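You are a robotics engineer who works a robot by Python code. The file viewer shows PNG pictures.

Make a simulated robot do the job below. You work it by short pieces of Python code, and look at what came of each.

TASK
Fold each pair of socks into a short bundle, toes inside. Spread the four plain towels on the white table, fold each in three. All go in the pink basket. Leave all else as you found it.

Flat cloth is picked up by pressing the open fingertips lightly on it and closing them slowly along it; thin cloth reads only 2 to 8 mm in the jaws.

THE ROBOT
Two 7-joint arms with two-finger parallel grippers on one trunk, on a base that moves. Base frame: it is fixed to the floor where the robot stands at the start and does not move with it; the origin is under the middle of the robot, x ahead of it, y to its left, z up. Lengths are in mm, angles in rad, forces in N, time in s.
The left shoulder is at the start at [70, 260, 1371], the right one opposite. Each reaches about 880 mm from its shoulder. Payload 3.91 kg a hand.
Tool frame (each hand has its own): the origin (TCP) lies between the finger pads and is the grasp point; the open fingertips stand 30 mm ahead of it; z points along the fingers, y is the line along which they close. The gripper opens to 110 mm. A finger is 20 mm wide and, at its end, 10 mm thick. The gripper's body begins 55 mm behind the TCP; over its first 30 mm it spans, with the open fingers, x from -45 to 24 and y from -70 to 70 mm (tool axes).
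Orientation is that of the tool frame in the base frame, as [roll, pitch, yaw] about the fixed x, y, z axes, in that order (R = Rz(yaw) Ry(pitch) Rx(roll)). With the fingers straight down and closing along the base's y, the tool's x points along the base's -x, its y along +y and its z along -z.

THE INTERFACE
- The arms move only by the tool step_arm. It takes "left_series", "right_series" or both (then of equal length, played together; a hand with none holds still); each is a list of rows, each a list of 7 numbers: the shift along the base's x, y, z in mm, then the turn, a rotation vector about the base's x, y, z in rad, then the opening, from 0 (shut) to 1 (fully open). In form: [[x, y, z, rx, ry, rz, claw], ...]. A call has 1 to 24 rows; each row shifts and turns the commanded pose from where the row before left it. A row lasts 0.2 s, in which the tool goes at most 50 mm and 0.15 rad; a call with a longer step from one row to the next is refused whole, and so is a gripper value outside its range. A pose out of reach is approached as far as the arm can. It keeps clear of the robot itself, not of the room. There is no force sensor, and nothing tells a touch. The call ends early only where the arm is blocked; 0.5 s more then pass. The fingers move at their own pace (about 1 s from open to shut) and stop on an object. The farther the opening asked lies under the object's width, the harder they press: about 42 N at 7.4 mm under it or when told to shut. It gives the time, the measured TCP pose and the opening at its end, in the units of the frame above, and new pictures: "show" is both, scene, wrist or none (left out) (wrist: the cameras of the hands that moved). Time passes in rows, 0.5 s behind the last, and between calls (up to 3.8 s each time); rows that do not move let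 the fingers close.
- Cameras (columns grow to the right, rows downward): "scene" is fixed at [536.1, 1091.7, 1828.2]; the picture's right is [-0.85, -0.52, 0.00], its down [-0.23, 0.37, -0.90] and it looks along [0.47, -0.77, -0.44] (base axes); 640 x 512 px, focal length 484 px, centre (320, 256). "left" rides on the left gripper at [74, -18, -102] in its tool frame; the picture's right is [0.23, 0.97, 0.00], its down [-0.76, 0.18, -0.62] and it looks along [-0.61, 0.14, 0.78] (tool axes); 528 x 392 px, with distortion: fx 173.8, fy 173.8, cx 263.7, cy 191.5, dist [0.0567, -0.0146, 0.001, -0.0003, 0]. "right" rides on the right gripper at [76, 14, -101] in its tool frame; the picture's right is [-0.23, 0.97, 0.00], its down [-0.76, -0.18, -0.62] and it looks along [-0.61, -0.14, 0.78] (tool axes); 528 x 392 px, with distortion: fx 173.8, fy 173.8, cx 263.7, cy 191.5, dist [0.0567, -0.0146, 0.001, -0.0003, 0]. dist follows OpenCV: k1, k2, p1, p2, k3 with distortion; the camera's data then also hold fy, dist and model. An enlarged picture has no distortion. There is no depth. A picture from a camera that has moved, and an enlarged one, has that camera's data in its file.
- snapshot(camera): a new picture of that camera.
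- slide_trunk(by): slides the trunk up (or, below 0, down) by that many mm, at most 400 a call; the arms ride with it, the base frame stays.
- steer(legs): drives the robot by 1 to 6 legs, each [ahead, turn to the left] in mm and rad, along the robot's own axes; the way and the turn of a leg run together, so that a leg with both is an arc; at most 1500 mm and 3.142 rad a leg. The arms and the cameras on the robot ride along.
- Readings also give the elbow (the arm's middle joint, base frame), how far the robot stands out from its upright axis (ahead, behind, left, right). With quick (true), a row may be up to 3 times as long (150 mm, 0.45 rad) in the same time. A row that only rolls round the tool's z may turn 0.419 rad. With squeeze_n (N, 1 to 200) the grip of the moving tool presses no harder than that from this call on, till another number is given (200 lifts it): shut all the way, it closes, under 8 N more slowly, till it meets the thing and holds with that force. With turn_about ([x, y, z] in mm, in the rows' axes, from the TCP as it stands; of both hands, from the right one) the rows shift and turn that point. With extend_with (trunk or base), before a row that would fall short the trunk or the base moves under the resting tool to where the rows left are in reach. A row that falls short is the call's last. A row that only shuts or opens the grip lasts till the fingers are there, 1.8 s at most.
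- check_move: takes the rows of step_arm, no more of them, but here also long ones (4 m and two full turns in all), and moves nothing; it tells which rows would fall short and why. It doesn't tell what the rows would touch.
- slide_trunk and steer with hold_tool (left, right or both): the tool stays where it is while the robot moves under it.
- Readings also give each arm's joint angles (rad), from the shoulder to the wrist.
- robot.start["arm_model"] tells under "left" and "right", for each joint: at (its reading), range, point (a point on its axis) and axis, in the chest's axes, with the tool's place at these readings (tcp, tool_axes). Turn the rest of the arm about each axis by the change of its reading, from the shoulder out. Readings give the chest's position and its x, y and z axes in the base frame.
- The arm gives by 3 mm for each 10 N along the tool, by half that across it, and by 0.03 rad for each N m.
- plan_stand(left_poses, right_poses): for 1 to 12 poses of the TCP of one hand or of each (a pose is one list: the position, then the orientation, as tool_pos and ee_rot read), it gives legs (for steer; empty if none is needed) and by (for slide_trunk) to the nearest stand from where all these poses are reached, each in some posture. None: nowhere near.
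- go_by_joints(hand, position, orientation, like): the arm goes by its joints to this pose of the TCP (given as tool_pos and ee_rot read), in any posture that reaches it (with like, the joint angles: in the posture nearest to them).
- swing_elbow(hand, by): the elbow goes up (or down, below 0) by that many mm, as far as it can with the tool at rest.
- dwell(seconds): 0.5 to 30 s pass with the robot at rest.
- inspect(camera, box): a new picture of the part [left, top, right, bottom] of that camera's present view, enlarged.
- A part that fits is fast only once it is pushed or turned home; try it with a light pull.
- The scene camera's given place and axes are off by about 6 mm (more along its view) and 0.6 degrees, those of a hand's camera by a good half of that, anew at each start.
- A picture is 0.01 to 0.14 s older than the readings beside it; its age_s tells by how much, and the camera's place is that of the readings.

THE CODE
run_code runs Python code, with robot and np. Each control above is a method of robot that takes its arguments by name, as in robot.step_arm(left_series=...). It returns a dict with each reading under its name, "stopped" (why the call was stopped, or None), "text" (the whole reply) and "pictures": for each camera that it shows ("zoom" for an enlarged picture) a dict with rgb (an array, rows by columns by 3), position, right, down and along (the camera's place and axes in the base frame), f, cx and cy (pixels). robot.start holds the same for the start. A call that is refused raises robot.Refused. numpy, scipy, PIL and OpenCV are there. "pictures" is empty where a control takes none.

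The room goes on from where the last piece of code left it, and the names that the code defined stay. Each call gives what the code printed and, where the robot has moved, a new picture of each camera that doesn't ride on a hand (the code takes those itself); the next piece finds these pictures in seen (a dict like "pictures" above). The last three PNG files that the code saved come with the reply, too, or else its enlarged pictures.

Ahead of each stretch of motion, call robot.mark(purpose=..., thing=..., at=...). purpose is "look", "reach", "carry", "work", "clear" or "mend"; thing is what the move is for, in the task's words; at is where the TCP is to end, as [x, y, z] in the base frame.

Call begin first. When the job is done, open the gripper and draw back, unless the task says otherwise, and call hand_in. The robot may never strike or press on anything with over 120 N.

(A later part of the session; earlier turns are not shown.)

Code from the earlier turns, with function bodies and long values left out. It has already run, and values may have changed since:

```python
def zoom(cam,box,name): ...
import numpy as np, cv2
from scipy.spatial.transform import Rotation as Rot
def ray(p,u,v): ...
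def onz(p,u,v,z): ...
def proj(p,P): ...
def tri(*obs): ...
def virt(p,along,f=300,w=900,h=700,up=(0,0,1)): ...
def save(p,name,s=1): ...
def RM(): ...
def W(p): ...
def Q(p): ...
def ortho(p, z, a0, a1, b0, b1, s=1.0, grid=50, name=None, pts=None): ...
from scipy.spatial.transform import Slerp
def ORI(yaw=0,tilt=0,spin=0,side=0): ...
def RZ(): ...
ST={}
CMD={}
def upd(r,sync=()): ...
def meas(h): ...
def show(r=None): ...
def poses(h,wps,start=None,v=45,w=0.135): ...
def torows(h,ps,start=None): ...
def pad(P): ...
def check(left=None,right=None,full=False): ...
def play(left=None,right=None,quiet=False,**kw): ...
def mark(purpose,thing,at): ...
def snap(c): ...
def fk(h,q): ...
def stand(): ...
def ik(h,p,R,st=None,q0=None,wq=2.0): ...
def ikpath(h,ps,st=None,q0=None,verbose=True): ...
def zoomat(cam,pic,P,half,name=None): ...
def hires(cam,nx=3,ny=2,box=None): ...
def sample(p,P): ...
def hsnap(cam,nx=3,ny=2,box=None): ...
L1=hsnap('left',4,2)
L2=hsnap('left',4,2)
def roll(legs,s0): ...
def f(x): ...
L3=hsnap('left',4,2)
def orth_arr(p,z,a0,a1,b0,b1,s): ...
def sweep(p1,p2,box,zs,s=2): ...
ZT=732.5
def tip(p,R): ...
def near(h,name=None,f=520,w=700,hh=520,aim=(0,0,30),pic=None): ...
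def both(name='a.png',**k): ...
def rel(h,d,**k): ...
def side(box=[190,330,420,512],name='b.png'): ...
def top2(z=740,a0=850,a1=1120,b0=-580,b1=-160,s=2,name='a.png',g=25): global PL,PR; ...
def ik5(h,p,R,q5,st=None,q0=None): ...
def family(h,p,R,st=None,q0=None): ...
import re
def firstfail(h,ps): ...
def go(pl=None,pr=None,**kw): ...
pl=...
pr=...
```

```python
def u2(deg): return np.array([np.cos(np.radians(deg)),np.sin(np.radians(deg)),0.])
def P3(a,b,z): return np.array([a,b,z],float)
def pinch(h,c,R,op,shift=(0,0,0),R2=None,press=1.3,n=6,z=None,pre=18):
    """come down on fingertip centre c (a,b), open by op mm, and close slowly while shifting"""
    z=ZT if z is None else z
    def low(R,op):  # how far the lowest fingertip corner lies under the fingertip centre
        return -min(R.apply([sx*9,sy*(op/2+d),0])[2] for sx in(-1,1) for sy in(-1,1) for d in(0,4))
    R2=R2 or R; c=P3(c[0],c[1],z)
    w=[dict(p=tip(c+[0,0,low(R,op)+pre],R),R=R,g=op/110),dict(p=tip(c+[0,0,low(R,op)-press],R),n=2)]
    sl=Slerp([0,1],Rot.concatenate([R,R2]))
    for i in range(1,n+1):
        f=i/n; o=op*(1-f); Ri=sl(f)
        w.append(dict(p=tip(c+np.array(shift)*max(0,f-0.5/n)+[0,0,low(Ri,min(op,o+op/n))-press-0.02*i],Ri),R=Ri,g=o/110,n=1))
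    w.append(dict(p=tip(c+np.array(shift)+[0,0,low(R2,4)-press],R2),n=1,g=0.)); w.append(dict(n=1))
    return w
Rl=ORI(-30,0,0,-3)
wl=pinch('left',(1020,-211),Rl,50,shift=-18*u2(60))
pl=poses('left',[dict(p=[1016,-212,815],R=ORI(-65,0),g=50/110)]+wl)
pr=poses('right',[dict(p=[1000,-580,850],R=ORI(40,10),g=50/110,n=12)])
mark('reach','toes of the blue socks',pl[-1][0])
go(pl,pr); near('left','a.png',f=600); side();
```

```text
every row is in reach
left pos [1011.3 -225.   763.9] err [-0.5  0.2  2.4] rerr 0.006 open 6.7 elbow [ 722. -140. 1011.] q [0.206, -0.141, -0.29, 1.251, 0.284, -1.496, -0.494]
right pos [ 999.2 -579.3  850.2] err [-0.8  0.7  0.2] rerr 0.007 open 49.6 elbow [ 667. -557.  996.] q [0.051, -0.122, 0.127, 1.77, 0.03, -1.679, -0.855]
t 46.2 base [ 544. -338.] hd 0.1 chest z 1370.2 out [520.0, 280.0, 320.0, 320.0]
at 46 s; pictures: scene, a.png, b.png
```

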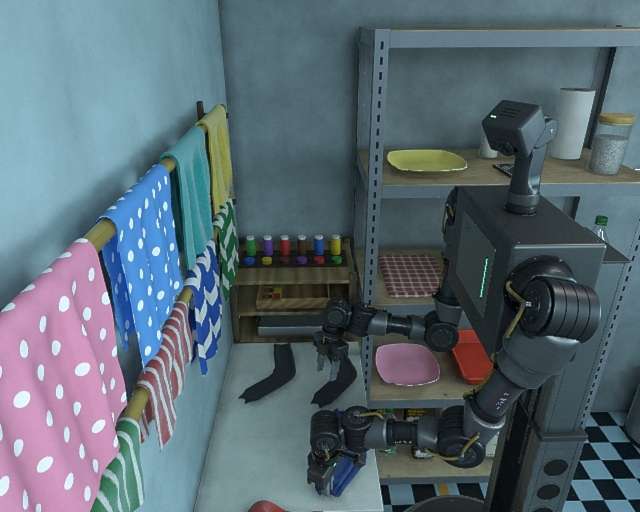

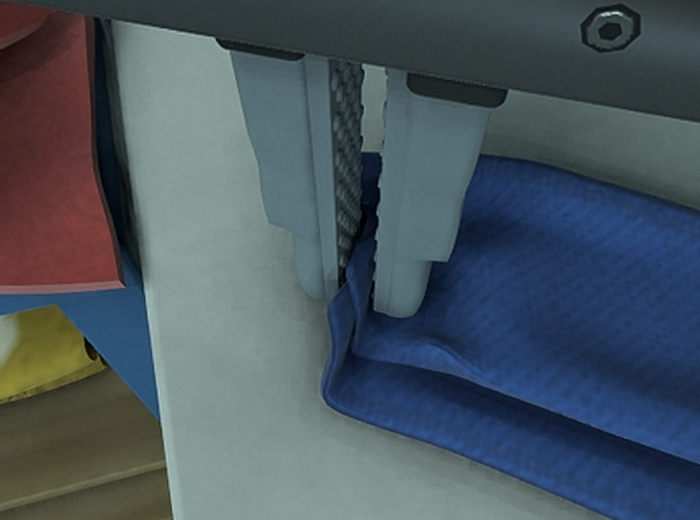

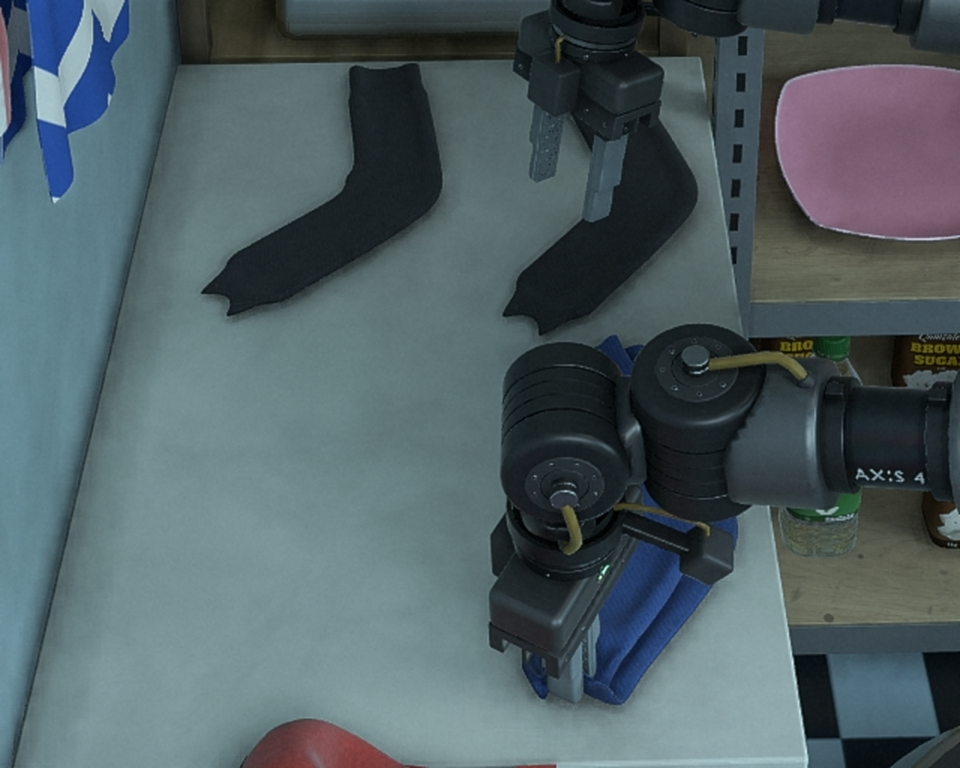

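```python
def tipof(h): return CMD[h][0]+CMD[h][1].apply([0,0,30])
def arc(h,P1,R1,H,n=12,R0=None,P0=None,rp=1.0,mid=None):
    P0=tipof(h) if P0 is None else np.array(P0,float); R0=R0 or CMD[h][1]; P1=np.array(P1,float)
    sl=Slerp([0,1],Rot.concatenate([R0,R1])); w=[]
    for i in range(1,n+1):
        f=i/n; s=(1-np.cos(np.pi*f))/2; P=P0+(P1-P0)*s; P[2]+=H*np.sin(np.pi*f)
        if mid is not None: P+=np.array(mid)*np.sin(np.pi*f)
        Ri=sl(f**rp); w.append(dict(p=tip(P,Ri),R=Ri,n=1))
    return w
pl=poses('left',arc('left',[958,-350,755],ORI(-16,0,0,22),58,n=14))
mark('work','toes of the blue socks',pl[-1][0])
go(pl); near('left','a.png',f=400); near('right','c.png',f=500,aim=(-60,100,100),pic=hsnap('right')); side();
```

```text
left hand would fall short: row 13, 14 (row 13: the arm would meet the robot's body; short by 9.0 mm and 0.017 rad; the last pose is in reach with the trunk moved by -100.0 mm; with extend_with the robot looks for a place from which the rows are in reach)
Traceback (most recent call last):
  File "code34", line 13, in <module>
    go(pl); near('left','a.png',f=400); near('right','c.png',f=500,aim=(-60,100,100),pic=hsnap('right')); side();
    ~~^^^^
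  File "code32", line 4, in go
    if 'every row' not in r['text']: raise RuntimeError('not in reach')
                                     ^^^^^^^^^^^^^^^^^^^^^^^^^^^^^^^^^^
RuntimeError: not in reach
at 46 s; pictures: scene
```

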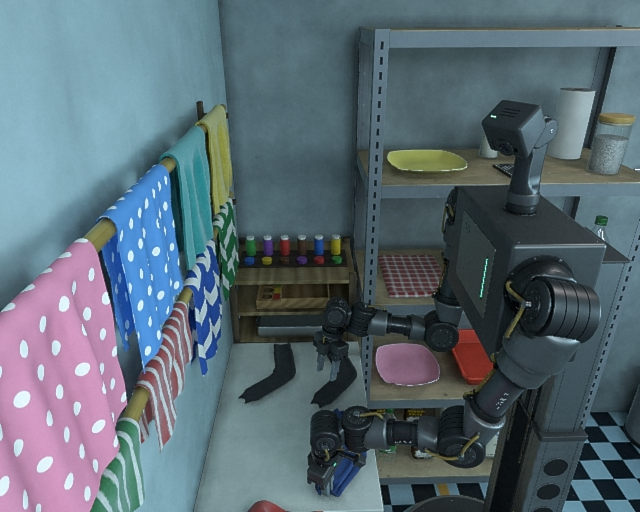

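```python
def tryvars(fn,variants,**kw):
    for v in variants:
        pl,pr=fn(*v)
        P,n=pad({h:x for h,x in(('left',pl),('right',pr)) if x})
        if n>24:
            idx=np.unique(np.round(np.linspace(0,n-1,24)).astype(int)); P={h:[x[i] for i in idx] for h,x in P.items()}
        t=robot.check_move(**{h+'_series':torows(h,x) for h,x in P.items()})['text']
        if 'every row' in t: print('variant',v); return play(pl,pr,**kw)
        print(v,t[:200])
    raise RuntimeError('no variant in reach')
tryvars(lambda tl,sd:(poses('left',arc('left',[958,-350,755],ORI(-16,tl,0,sd),58,n=14)),None),[(5,18),(8,15),(5,10),(5,0)])
near('left','a.png',f=400); near('right','c.png',f=500,aim=(-60,100,100),pic=hsnap('right')); side();
```

```text
variant (5, 18)
left pos [ 952.1 -358.4  784.2] err [-1.  -0.1  0.8] rerr 0.004 open 6.4 elbow [ 762. -151. 1028.] q [0.367, -0.117, -1.143, 1.183, 0.143, -1.621, 0.689]
right pos [ 999.5 -579.9  850. ] err [-0.5  0.1  0. ] rerr 0.007 open 49.6 elbow [ 668. -557.  997.] q [0.051, -0.12, 0.127, 1.766, 0.03, -1.677, -0.855]
t 50.1 base [ 544. -338.] hd 0.1 chest z 1370.9 out [500.0, 280.0, 320.0, 320.0]
at 50 s; pictures: scene, a.png, c.png, b.png
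```

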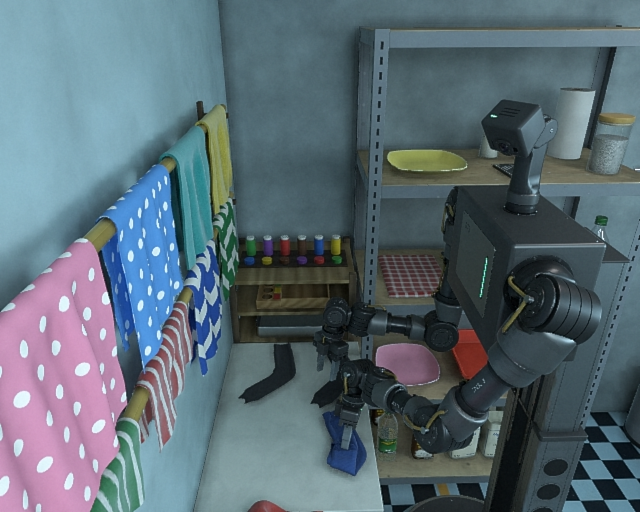

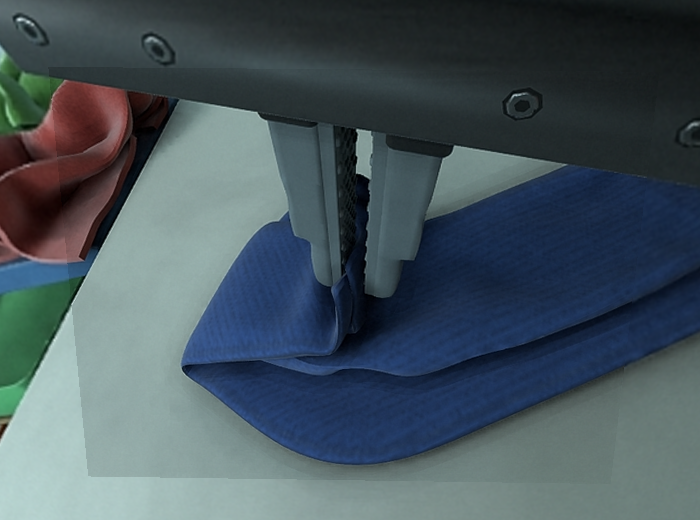

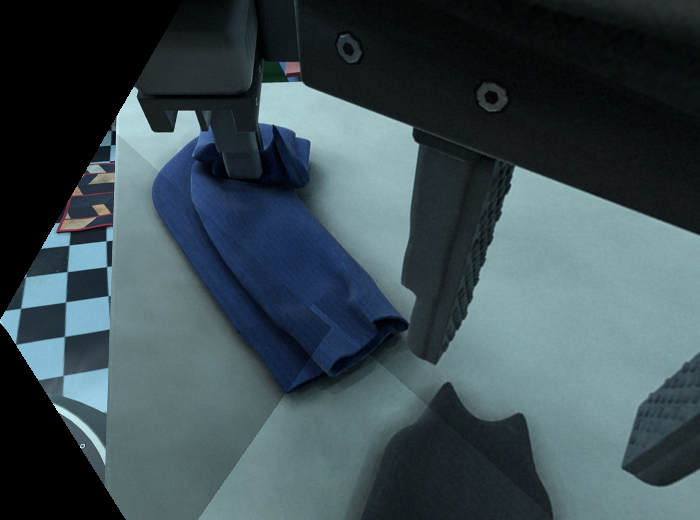

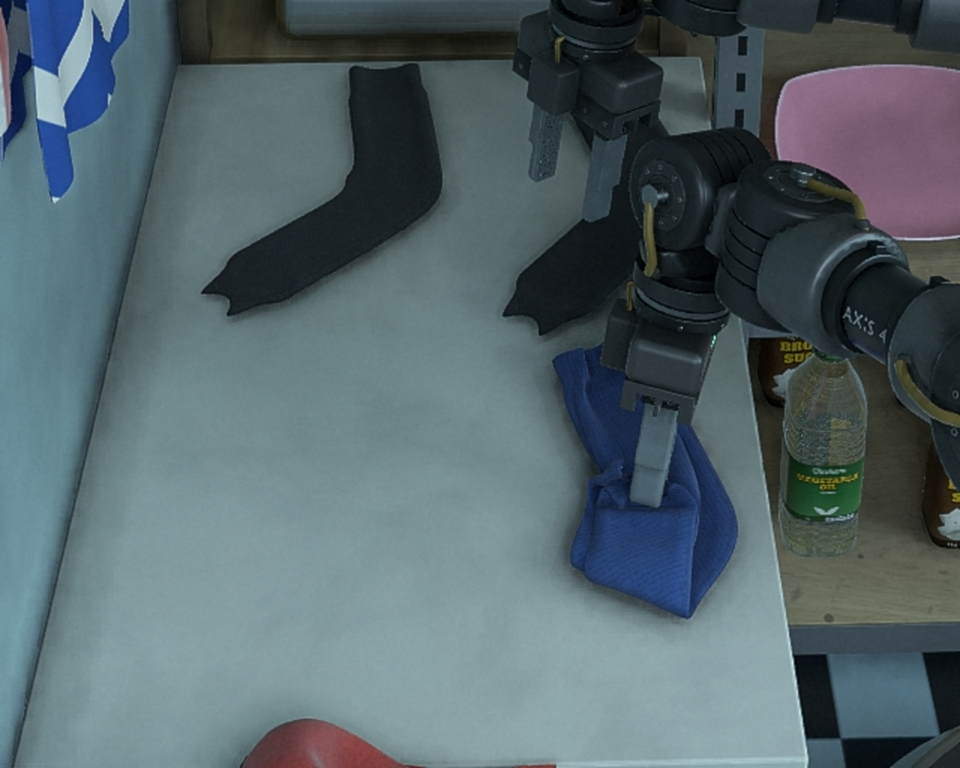

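```python
d=-u2(74)
pl=poses('left',[rel('left',d*4+[0,0,1],g=0.14,n=1),rel('left',d*12+[0,0,3],g=0.28,n=2),rel('left',d*22+[0,0,8],n=2),rel('left',d*24+[0,0,45],n=2),dict(p=[960,-250,880],R=ORI(-50,8),g=0.5,n=7)])
pr=poses('right',[dict(n=8),dict(p=[982,-505,830],R=ORI(15,5),n=6)])
mark('clear','toes of the blue socks',pl[-1][0])
go(pl,pr); top2(745); side();
```

```text
left hand would fall short: row 2, 3, 4, 5 (row 2: the arm would meet the robot's body; short by 4.0 mm and 0.0 rad; another posture of the arm reaches the last pose; with extend_with the robot looks for a place from which the rows are in reach)
Traceback (most recent call last):
  File "code36", line 6, in <module>
    go(pl,pr); top2(745); side();
    ~~^^^^^^^
  File "code32", line 4, in go
    if 'every row' not in r['text']: raise RuntimeError('not in reach')
                                     ^^^^^^^^^^^^^^^^^^^^^^^^^^^^^^^^^^
RuntimeError: not in reach
at 50 s; pictures: scene
```

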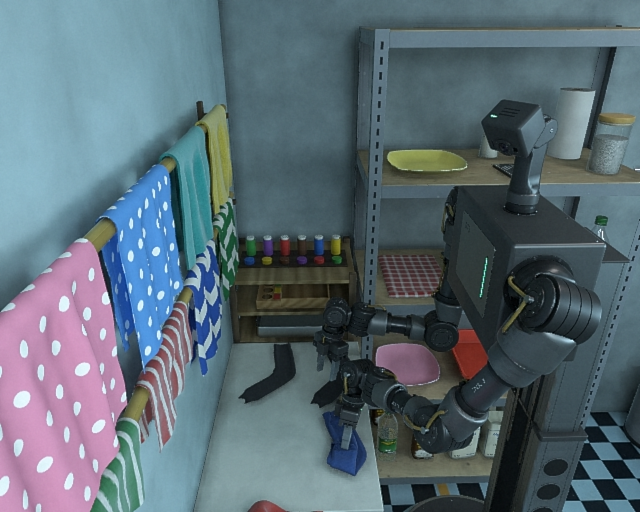

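```python
def T(P,R,**k): return dict(p=tip(P,R),R=R,**k)
t0=tipof('left')
def fn(s1,s2):
    pl=poses('left',[T(t0+d*4+[0,0,1],ORI(-16,5,0,s1),g=0.14,n=1),T(t0+d*12+[0,0,3],ORI(-16,5,0,s2),g=0.28,n=2),T(t0+d*20+[0,0,8],ORI(-16,5,0,0),n=2),T(t0+d*20+[0,0,45],ORI(-16,5,0,0),n=2),dict(p=[960,-250,880],R=ORI(-50,8),g=0.5,n=7)])
    return pl,pr
tryvars(fn,[(14,8),(11,4)]); top2(745); side();
```

```text
(14, 8) left hand would fall short: row 14 (row 14: the arm would meet the robot's body; short by 18.0 mm and 0.087 rad; another posture of the arm reaches the last pose; with extend_with the robot looks for 
(11, 4) left hand would fall short: row 14 (row 14: the arm would meet the robot's body; short by 18.0 mm and 0.087 rad; another posture of the arm reaches the last pose; with extend_with the robot looks for 
Traceback (most recent call last):
  File "code37", line 7, in <module>
    tryvars(fn,[(14,8),(11,4)]); top2(745); side();
    ~~~~~~~^^^^^^^^^^^^^^^^^^^^
  File "code35", line 11, in tryvars
    raise RuntimeError('no variant in reach')
RuntimeError: no variant in reach
at 50 s; pictures: scene
```

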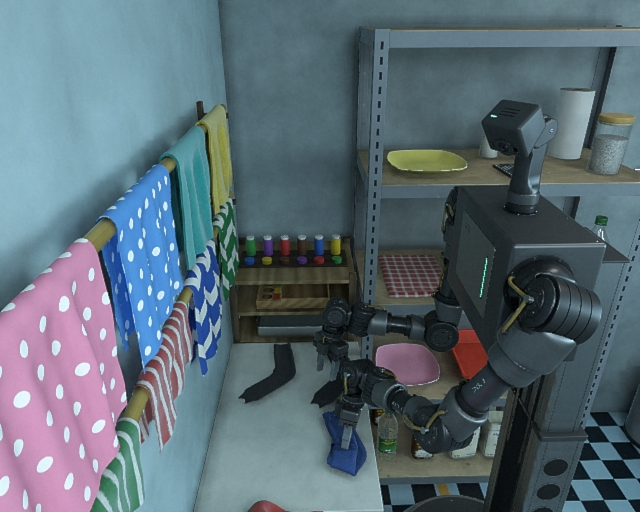

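```python
def fn(s1,s2,tl):
    pl=poses('left',[T(t0+d*4+[0,0,1],ORI(-16,5,0,s1),g=0.14,n=1),T(t0+d*12+[0,0,3],ORI(-16,5,0,s2),g=0.28,n=2),T(t0+d*20+[0,0,8],ORI(-16,5,0,0),n=2),T(t0+d*20+[0,0,45],ORI(-16,5,0,0),n=2),dict(p=[975,-200,850],R=ORI(-45,tl),g=0.5,n=7)])
    return pl,pr
tryvars(fn,[(14,8,12),(14,8,20)]); top2(745); side();
```

```text
variant (14, 8, 12)
left pos [ 973.7 -200.1  850.4] err [-1.3 -0.1  0.4] rerr 0.005 open 54.4 elbow [ 640. -140.  997.] q [-0.019, -0.157, -0.063, 1.801, -0.274, -1.632, -0.464]
right pos [ 981.7 -504.3  830.1] err [-0.3  0.7  0.1] rerr 0.004 open 49.6 elbow [ 669. -595.  995.] q [0.058, 0.016, -0.342, 1.7, 0.262, -1.662, -0.176]
t 53.7 base [ 544. -338.] hd 0.1 chest z 1370.7 out [480.0, 280.0, 320.0, 320.0]
at 54 s; pictures: scene, a.png, b.png
```

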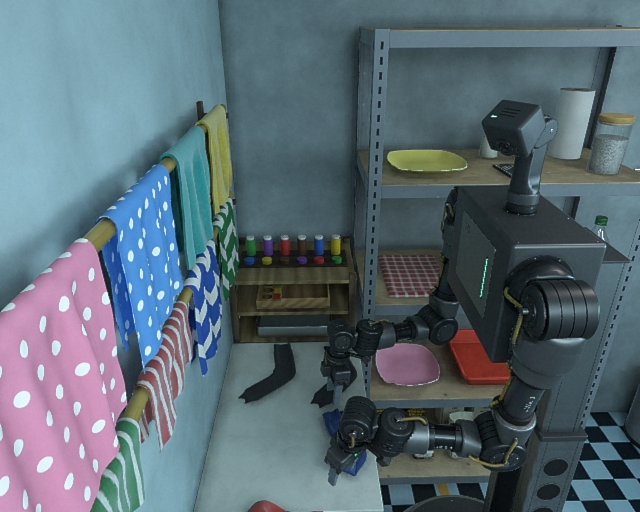

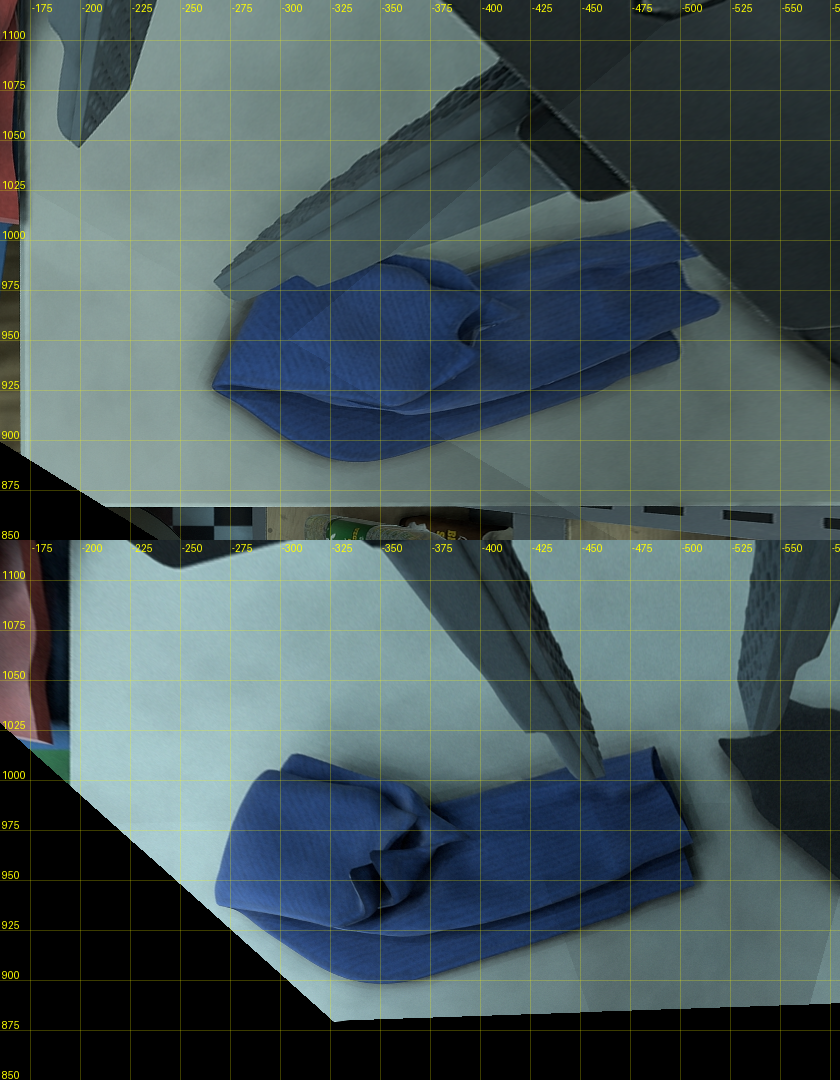

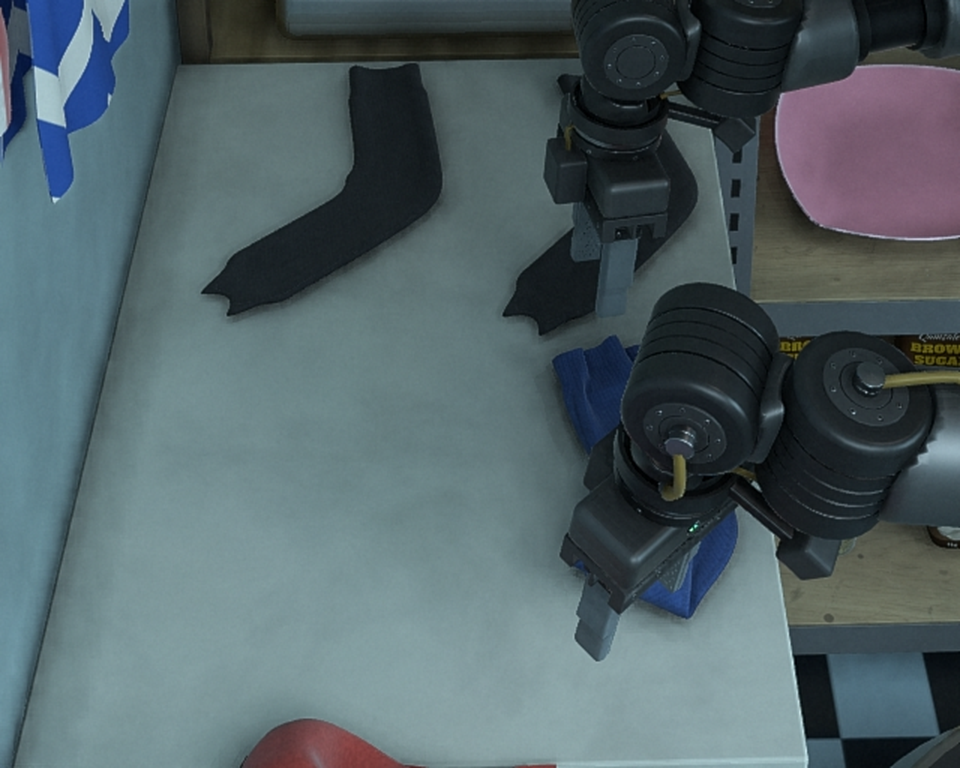

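```python
def look(pic,P,f=900,w=700,h=520,name=None):
    v=virt(pic,W(P)-pic['position'],f=f,w=w,h=h)
    if name: save(v,name)
    return v
def zlook(cam,P,f=1000,half=60,w=700,h=520):
    p=snap(cam); p['tiles']=[zoomat(cam,p,P,half)]
    return look(p,P,f,w,h)
A=zlook('left',[955,-360,750]);B=zlook('right',[955,-360,750]); save(np.hstack([A['rgb'],B['rgb']]),'a.png')
```

```text
at 54 s; pictures: a.png
```

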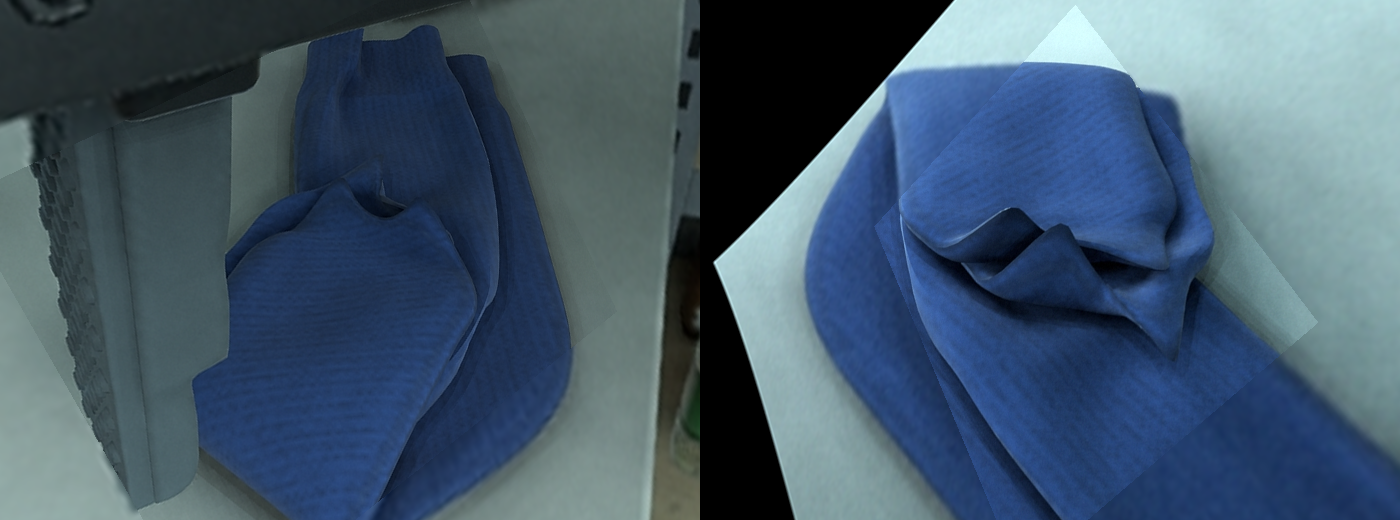

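```python
Rr=ORI(17,0,0,3)
c=P3(979,-497,0)+13*u2(107)
pr=poses('right',pinch('right',c,Rr,38,shift=13*u2(107),n=5))
pl=poses('left',[dict(p=[1000,-90,880],R=ORI(-45,16),g=0.9,n=8)])
mark('reach','cuffs of the blue socks',pr[-1][0])
go(pl,pr); near('right','a.png',f=600);
```

```text
every row is in reach
left pos [998.3 -90.  881.5] err [-1.7  0.   1.5] rerr 0.006 open 98.6 elbow [ 671. -140. 1000.] q [0.065, -0.18, 0.188, 1.866, 0.271, -1.74, -1.248]
right pos [ 972.8 -473.7  764.4] err [ 0.9 -0.1  2.9] rerr 0.011 open 6.1 elbow [ 678. -559.  998.] q [0.082, -0.082, -0.295, 1.429, 0.236, -1.525, -0.232]
t 56.7 base [ 544. -338.] hd 0.1 chest z 1370.6 out [510.0, 280.0, 340.0, 320.0]
at 57 s; pictures: scene, a.png
```

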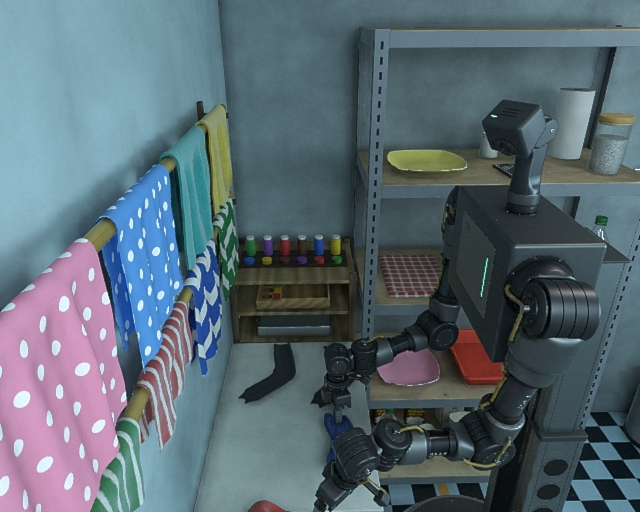

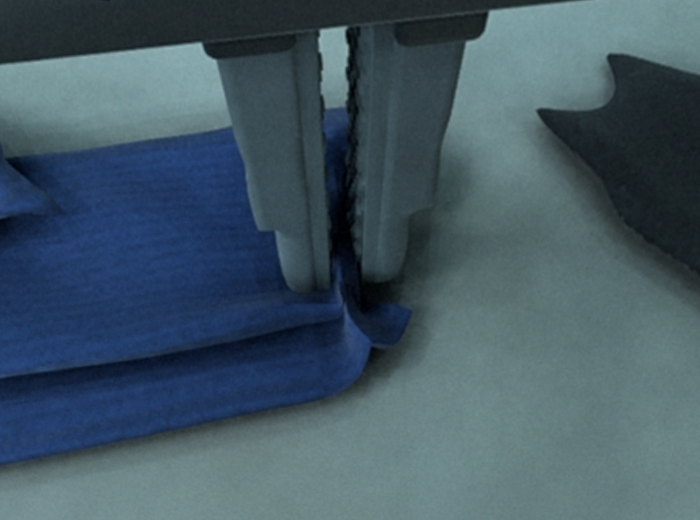

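```python
mark('work','cuffs of the blue socks',[962,-316,790])
tryvars(lambda tl,sd:(None,poses('right',arc('right',[964,-316,762],ORI(-6,tl,0,sd),64,n=14,mid=[-12,0,0]))),[(5,-14),(6,-8),(8,0)])
A=zlook('left',[960,-335,750],f=1200);B=near('right',f=400); save(np.hstack([A['rgb'],B['rgb']]),'a.png')
```

```text
variant (5, -14)
left pos [998.4 -89.6 881.2] err [-1.6  0.4  1.2] rerr 0.006 open 98.6 elbow [ 671. -140. 1001.] q [0.065, -0.18, 0.188, 1.864, 0.271, -1.738, -1.25]
right pos [ 962.  -308.1  793.1] err [-0.2  0.5  2.1] rerr 0.007 open 5.8 elbow [ 890. -448. 1155.] q [0.918, -0.328, -1.787, 0.735, -1.319, -0.586, 2.82]
t 62.0 base [ 544. -338.] hd 0.1 chest z 1371.6 out [510.0, 280.0, 340.0, 330.0]
at 62 s; pictures: scene, a.png
```

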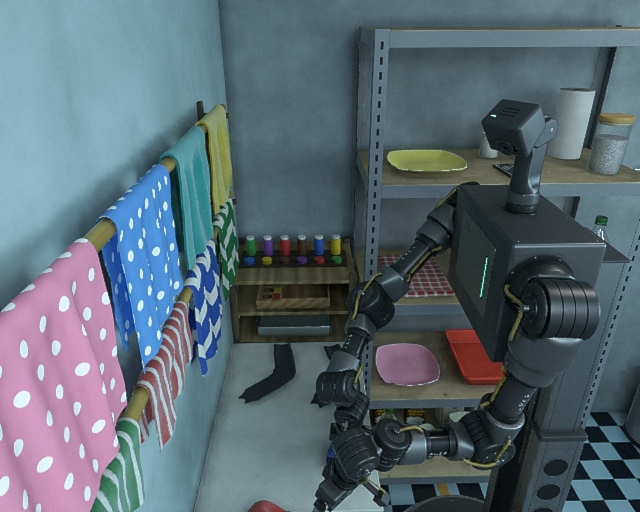

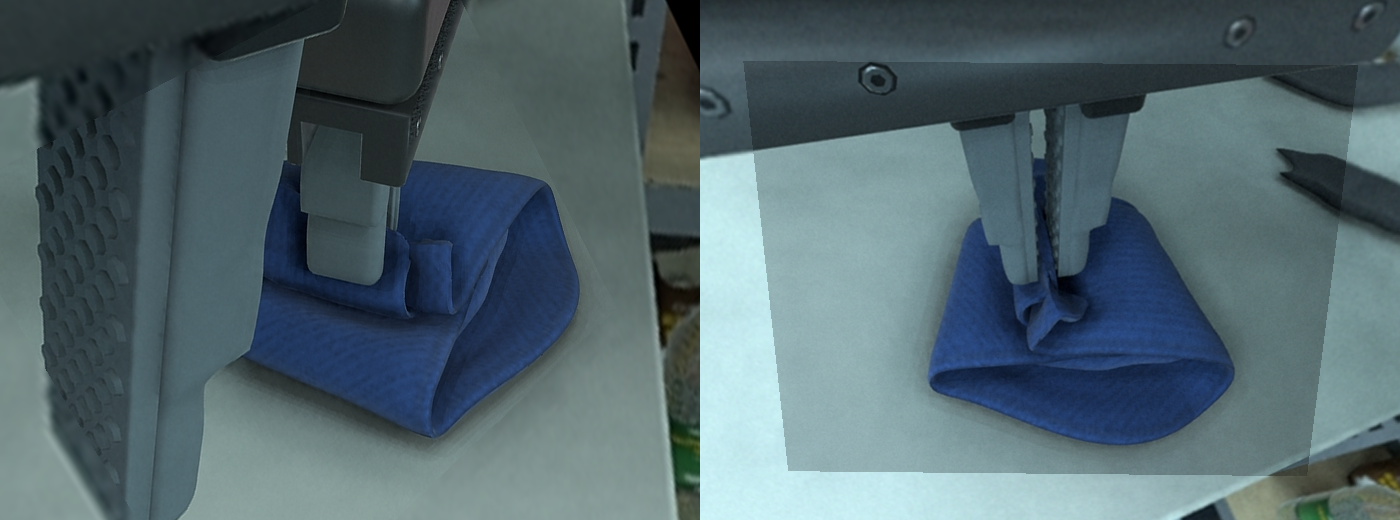

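```python
t0=tipof('right'); d=u2(84)
def fn(s1,s2,tl):
    pr=poses('right',[T(t0+d*4,ORI(-6,5,0,s1),g=0.14,n=1),T(t0+d*12,ORI(-6,5,0,s2),g=0.26,n=2),T(t0+d*40+[0,0,-1],ORI(-6,5,0,0),n=4),T(t0+d*38+[0,0,45],ORI(-6,5,0,0),n=2),dict(p=[1030,-540,860],R=ORI(-6,tl),g=0.4,n=9)])
    return None,pr
o=ikpath('right',fn(-10,-5,12)[1][::3])
print(check(*fn(-10,-5,12))['text'])
```

```text
0 [ 962. -307.  791.] e 0.0 [ 0.92 -0.27 -1.77  0.84 -1.28 -0.59  2.83] elb [ 898. -469. 1151.]
1 [ 964. -295.  792.] e 0.0 [ 0.92 -0.2  -1.75  0.96 -1.19 -0.59  2.81] elb [ 904. -492. 1147.]
2 [ 966. -276.  791.] e 0.0 [ 0.92 -0.2  -1.75  0.96 -1.12 -0.58  2.77] elb [ 904. -491. 1146.]
3 [ 973. -307.  839.] e 0.0 [ 0.99 -0.09 -1.69  1.23 -1.28 -0.61  2.95] elb [ 929. -533. 1165.]
4 [ 994. -394.  847.] e 0.0 [ 1.03  0.14 -1.69  1.45 -1.27 -0.65  2.93] elb [ 940. -620. 1172.]
5 [1016. -482.  855.] e 0.0 [ 1.05  0.36 -1.69  1.58 -1.19 -0.66  2.81] elb [ 933. -703. 1188.]
every row is in reach
every row is in reach
at 62 s; pictures: scene
```

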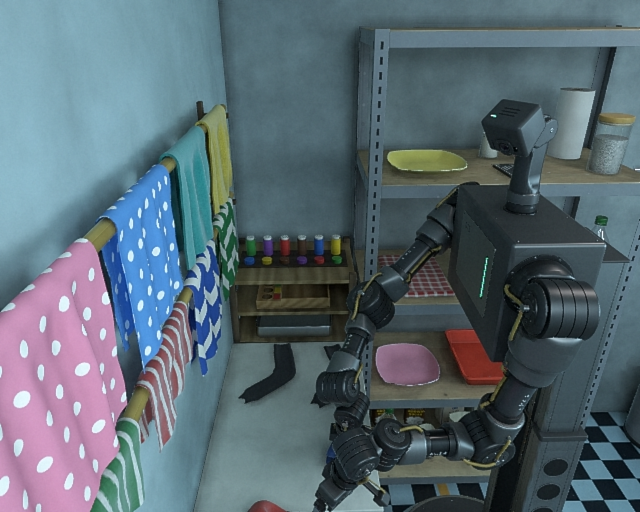

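```python
pr=poses('right',[T(t0+d*4,ORI(-6,5,0,-10),g=0.14,n=1),T(t0+d*12,ORI(-6,5,0,-5),g=0.26,n=2),T(t0+d*40+[0,0,-1],ORI(-6,5,0,0),n=4),T(t0+d*38+[0,0,45],ORI(-6,5,0,0),n=2),dict(p=[1000,-400,880],R=ORI(-6,12),g=0.4,n=5)])
mark('clear','cuffs of the blue socks',pr[-1][0])
go(None,pr)
A=zlook('left',[960,-335,750],f=1200);B=zlook('right',[960,-335,750],f=1200); save(np.hstack([A['rgb'],B['rgb']]),'a.png')
PL=hsnap('left');PR=hsnap('right')
ortho(PR,750,850,1120,-500,-200,3,25,'b.png');
```

```text
every row is in reach
left pos [998.7 -90.1 881.3] err [-1.3 -0.1  1.3] rerr 0.006 open 98.6 elbow [ 671. -140. 1000.] q [0.065, -0.178, 0.187, 1.868, 0.271, -1.742, -1.246]
right pos [ 999.8 -400.1  881.6] err [-0.2 -0.1  1.6] rerr 0.007 open 43.8 elbow [ 936. -630. 1165.] q [0.993, 0.168, -1.529, 1.555, -1.459, -0.773, 3.004]
t 65.5 base [ 544. -338.] hd 0.1 chest z 1370.2 out [520.0, 280.0, 340.0, 350.0]
at 66 s; pictures: scene, a.png, b.png
```

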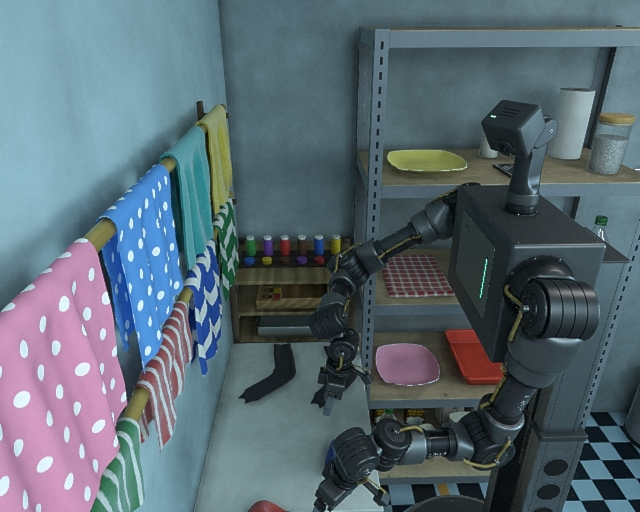

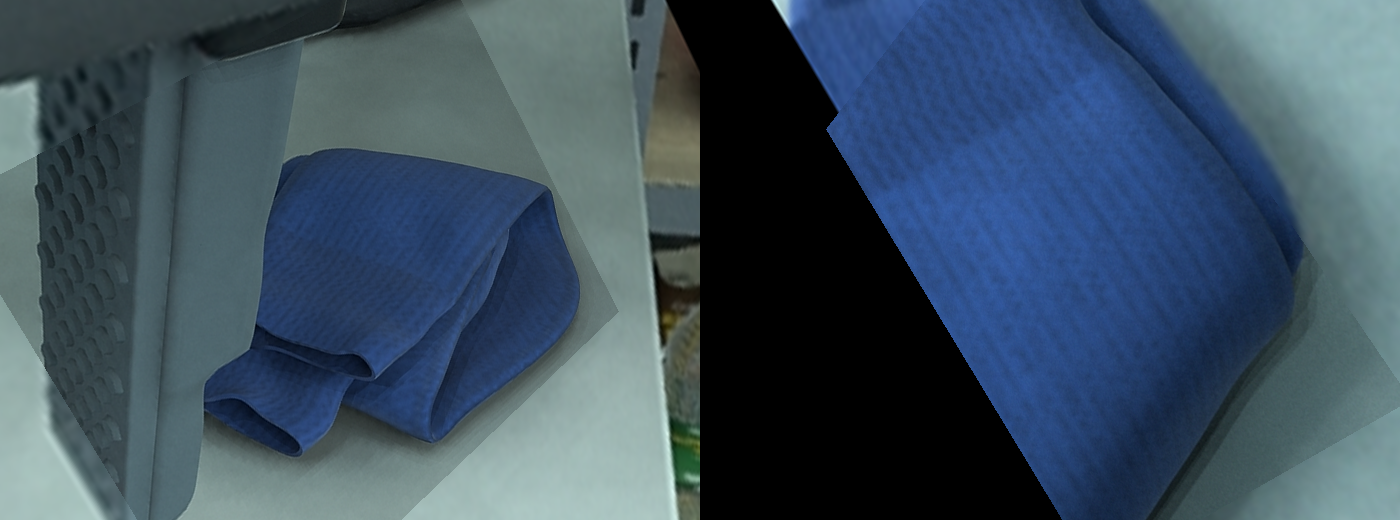

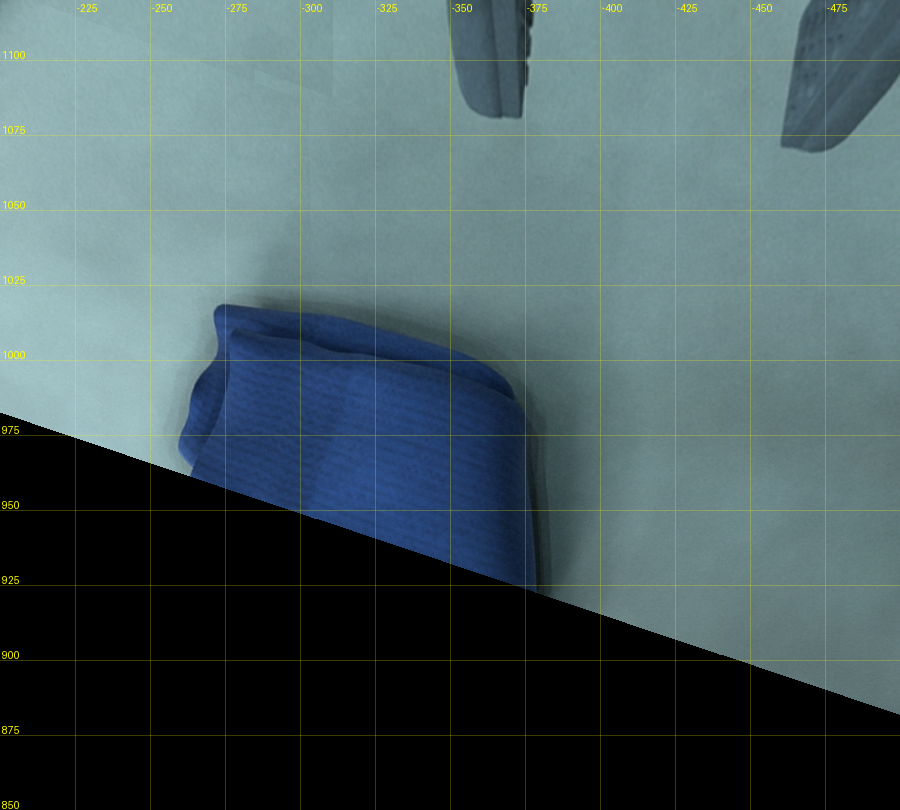

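```python
def jpath(h,q1,n=10,q0=None):
    a,b,hd,z=stand(); C=Rot.from_euler('z',hd,degrees=True); q0=np.array(ST[h+'_joint angles'] if q0 is None else q0)
    for f in np.linspace(0,1,n+1):
        P,M,pts=fk(h,q0+(q1-q0)*f); o=np.array([a,b,z])
        print('%.1f'%f,'tcp',(C.apply(P)+o).round(),'cam',(C.apply(P+M@[76,14 if h=='right' else -18,-101])+o).round(),'elb',(C.apply(pts[3])+o).round(),'wr',(C.apply(pts[5])+o).round())
Rk=ORI(-33,6)
q1,e,el=ik5('right',[1028,-545,850],Rk,0.0,q0=[.15,-.05,-.1,1.6,0,-1.65,.6]); print(q1.round(2),e)
jpath('right',q1)
ortho(L2,826,950,1400,60,500,2,25,'a.png'); ortho(L3,826,950,1400,60,500,2,25,'b.png'); ortho(L1,826,950,1400,60,500,2,25,'c.png');
```

```text
[ 0.17  0.04 -0.23  1.63  0.   -1.72  0.8 ] 3.26317204452845e-05
0.0 tcp [1000. -401.  882.] cam [ 907. -377.  965.] elb [ 935. -631. 1165.] wr [ 961. -397. 1068.]
0.1 tcp [1009. -347.  892.] cam [ 909. -342.  971.] elb [ 920. -627. 1142.] wr [ 958. -374. 1073.]
0.2 tcp [1025. -310.  909.] cam [ 919. -315.  980.] elb [ 903. -623. 1121.] wr [ 960. -358. 1081.]
0.3 tcp [1047. -292.  928.] cam [ 935. -298.  989.] elb [ 884. -619. 1101.] wr [ 967. -350. 1090.]
0.4 tcp [1071. -294.  942.] cam [ 955. -295.  996.] elb [ 864. -616. 1082.] wr [ 977. -350. 1098.]
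0.5 tcp [1092. -315.  948.] cam [ 976. -305.  999.] elb [ 842. -614. 1064.] wr [ 990. -360. 1102.]
0.6 tcp [1106. -350.  943.] cam [ 992. -327.  996.] elb [ 819. -612. 1048.] wr [1004. -380. 1101.]
0.7 tcp [1109. -395.  929.] cam [1002. -360.  988.] elb [ 794. -610. 1034.] wr [1015. -408. 1094.]
0.8 tcp [1097. -446.  907.] cam [1000. -399.  974.] elb [ 767. -608. 1021.] wr [1022. -444. 1081.]
0.9 tcp [1070. -498.  879.] cam [ 987. -442.  959.] elb [ 740. -607. 1011.] wr [1021. -487. 1062.]
1.0 tcp [1028. -545.  850.] cam [ 963. -486.  943.] elb [ 711. -606. 1002.] wr [1011. -534. 1039.]
at 66 s; pictures: a.png, b.png, c.png
```

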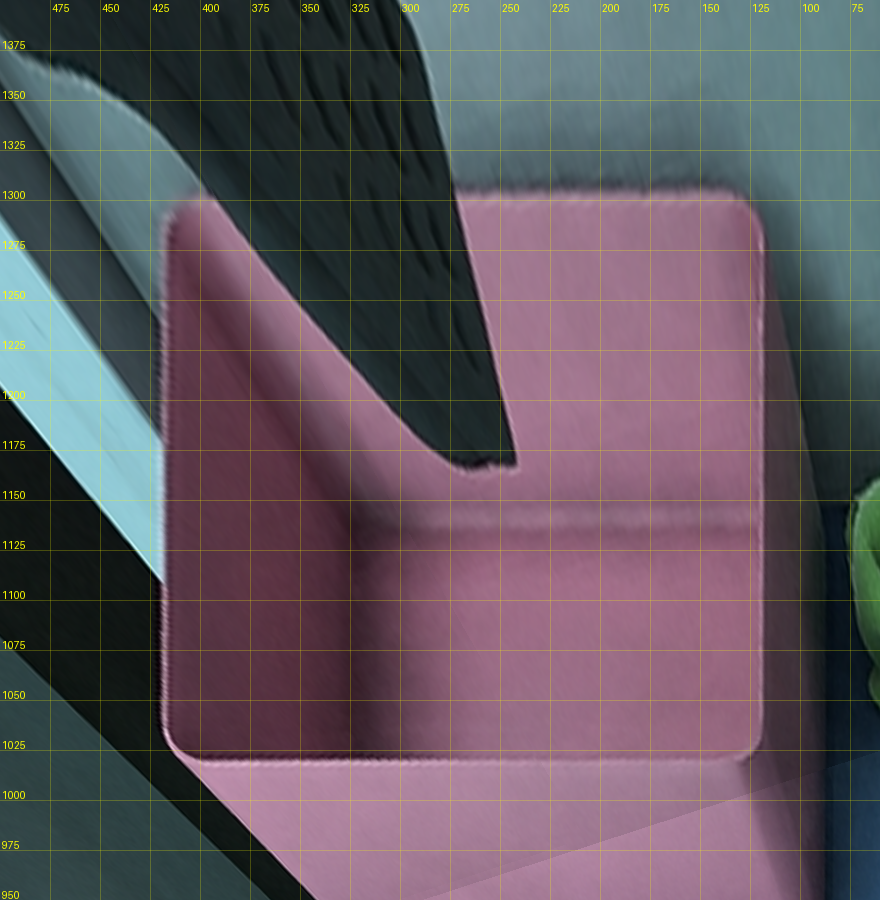

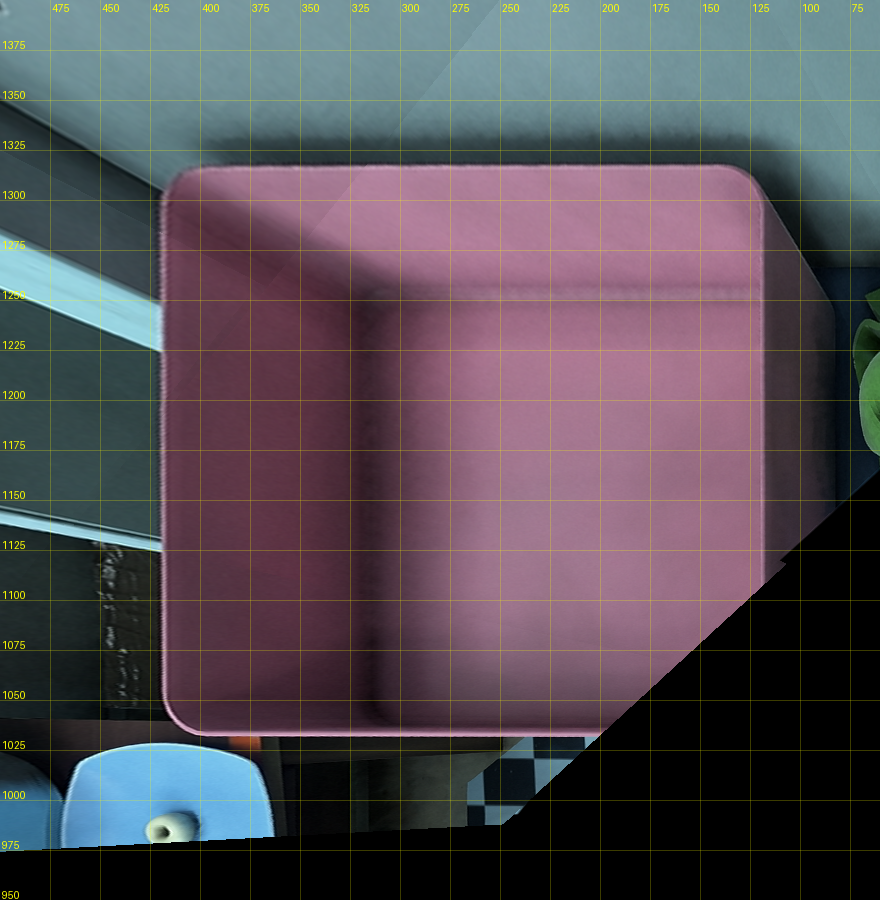

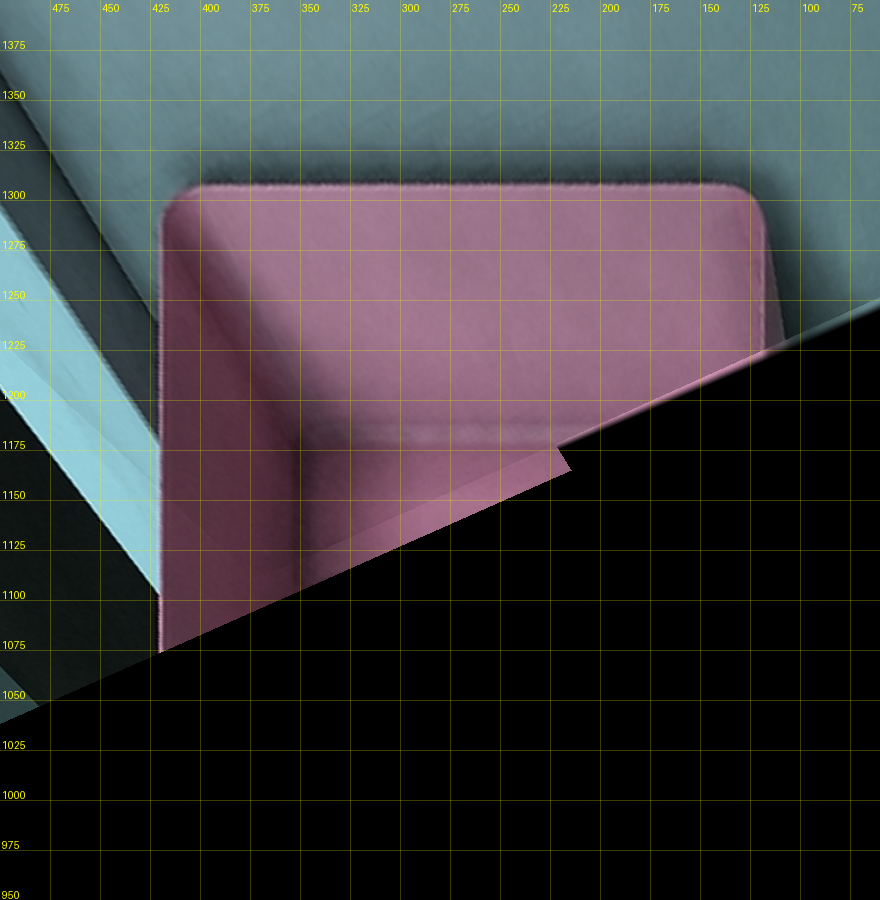

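```python
def byjoints(h,p,R,like):
    r=robot.go_by_joints(hand=h,position=[float(x) for x in W(p)],orientation=[float(x) for x in (RZ()*R).as_euler('xyz')],like=[float(x) for x in like])
    upd(r,sync=(h,)); show(r); return r
mark('reach','near black sock',[1028,-545,850])
byjoints('right',[1028,-545,850],Rk,q1)
def fn(tl,sp):
    R=ORI(0,tl,sp)
    return poses('left',[dict(p=[1005,-200,860],R=ORI(-80,10),g=56/110),T([990,-326,795],R,n=7)]),None
mark('reach','blue sock bundle',[990,-326,825])
tryvars(fn,[(-10,-102),(-7,-102),(-4,-100),(0,-98)])
PL=hsnap('left'); ortho(PL,748,850,1120,-450,-200,3,25,'a.png'); near('left','b.png',f=400);
```

```text
left pos [998.7 -89.9 881.2] err [-1.3  0.1  1.2] rerr 0.006 open 98.6 elbow [ 671. -140. 1001.] q [0.065, -0.18, 0.188, 1.864, 0.271, -1.74, -1.248]
right pos [1028.3 -545.3  849.8] err [0. 0. 0.] rerr 0.000 open 43.8 elbow [ 709. -604. 1003.] q [0.164, 0.031, -0.206, 1.632, -0.063, -1.71, 0.84]
t 68.4 base [ 544. -338.] hd 0.1 chest z 1371.1 out [530.0, 280.0, 340.0, 320.0]
(-10, -102) left hand would fall short: row 10, 11, 12 (row 10: the arm would meet the robot's body; short by 19.0 mm and 0.07 rad; another posture of the arm reaches the last pose; with extend_with the robot loo
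(-7, -102) left hand would fall short: row 10, 11, 12 (row 10: the arm would meet the robot's body; short by 16.0 mm and 0.052 rad; another posture of the arm reaches the last pose; with extend_with the robot lo
(-4, -100) left hand would fall short: row 10, 11, 12 (row 10: the arm would meet the robot's body; short by 18.0 mm and 0.052 rad; another posture of the arm reaches the last pose; with extend_with the robot lo
(0, -98) left hand would fall short: row 11, 12 (row 11: the arm would meet the robot's body; short by 5.0 mm and 0.017 rad; another posture of the arm reaches the last pose; with extend_with the robot looks f
Traceback (most recent call last):
  File "code45", line 11, in <module>
    tryvars(fn,[(-10,-102),(-7,-102),(-4,-100),(0,-98)])
    ~~~~~~~^^^^^^^^^^^^^^^^^^^^^^^^^^^^^^^^^^^^^^^^^^^^^
  File "code35", line 11, in tryvars
    raise RuntimeError('no variant in reach')
RuntimeError: no variant in reach
at 68 s; pictures: scene
```

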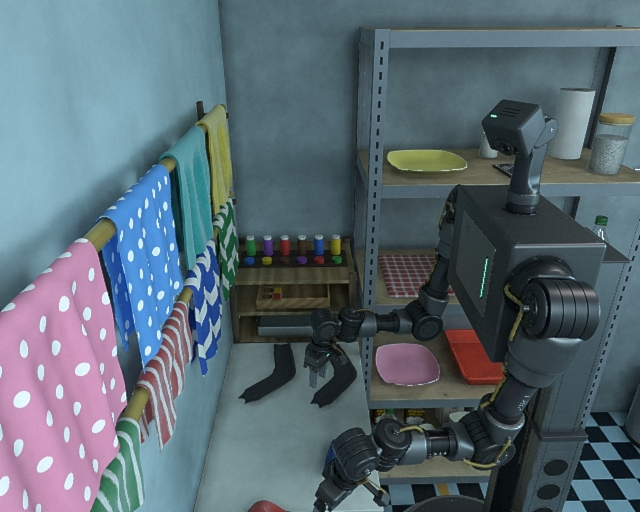

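```python
for dz in (60,90):
  for tl,sp in [(-8,-102),(-4,-100),(0,-100)]:
    R=ORI(0,tl,sp)
    w=[dict(p=[1005,-240,880],R=ORI(-95,3),n=7),T([988,-326,775+dz],R,n=10),T([988,-326,736+dz],R,n=3),T([962,-320,736+dz],R,n=3)]
    ps=poses('left',w); print(dz,tl,firstfail('left',ps),ikpath('left',ps,verbose=False)[-1][0].round(2))
```

```text
60 -8 (16, "the arm would meet the robot's body") [ 0.21 -0.2  -0.48  1.38 -0.02 -1.78 -1.24]
60 -4 (16, "the arm would meet the robot's body") [ 0.19 -0.16 -0.54  1.43 -0.01 -1.74 -1.18]
60 0 (17, "the arm would meet the robot's body") [ 0.18 -0.12 -0.6   1.48 -0.01 -1.7  -1.13]
90 -8 (17, "the arm would meet the robot's body") [ 0.21 -0.2  -0.48  1.47 -0.03 -1.88 -1.24]
90 -4 (19, "the arm would meet the robot's body") [ 0.19 -0.17 -0.54  1.52 -0.02 -1.83 -1.17]
90 0 (19, "the arm would meet the robot's body") [ 0.18 -0.13 -0.59  1.57 -0.02 -1.79 -1.12]
at 68 s; pictures: scene
```

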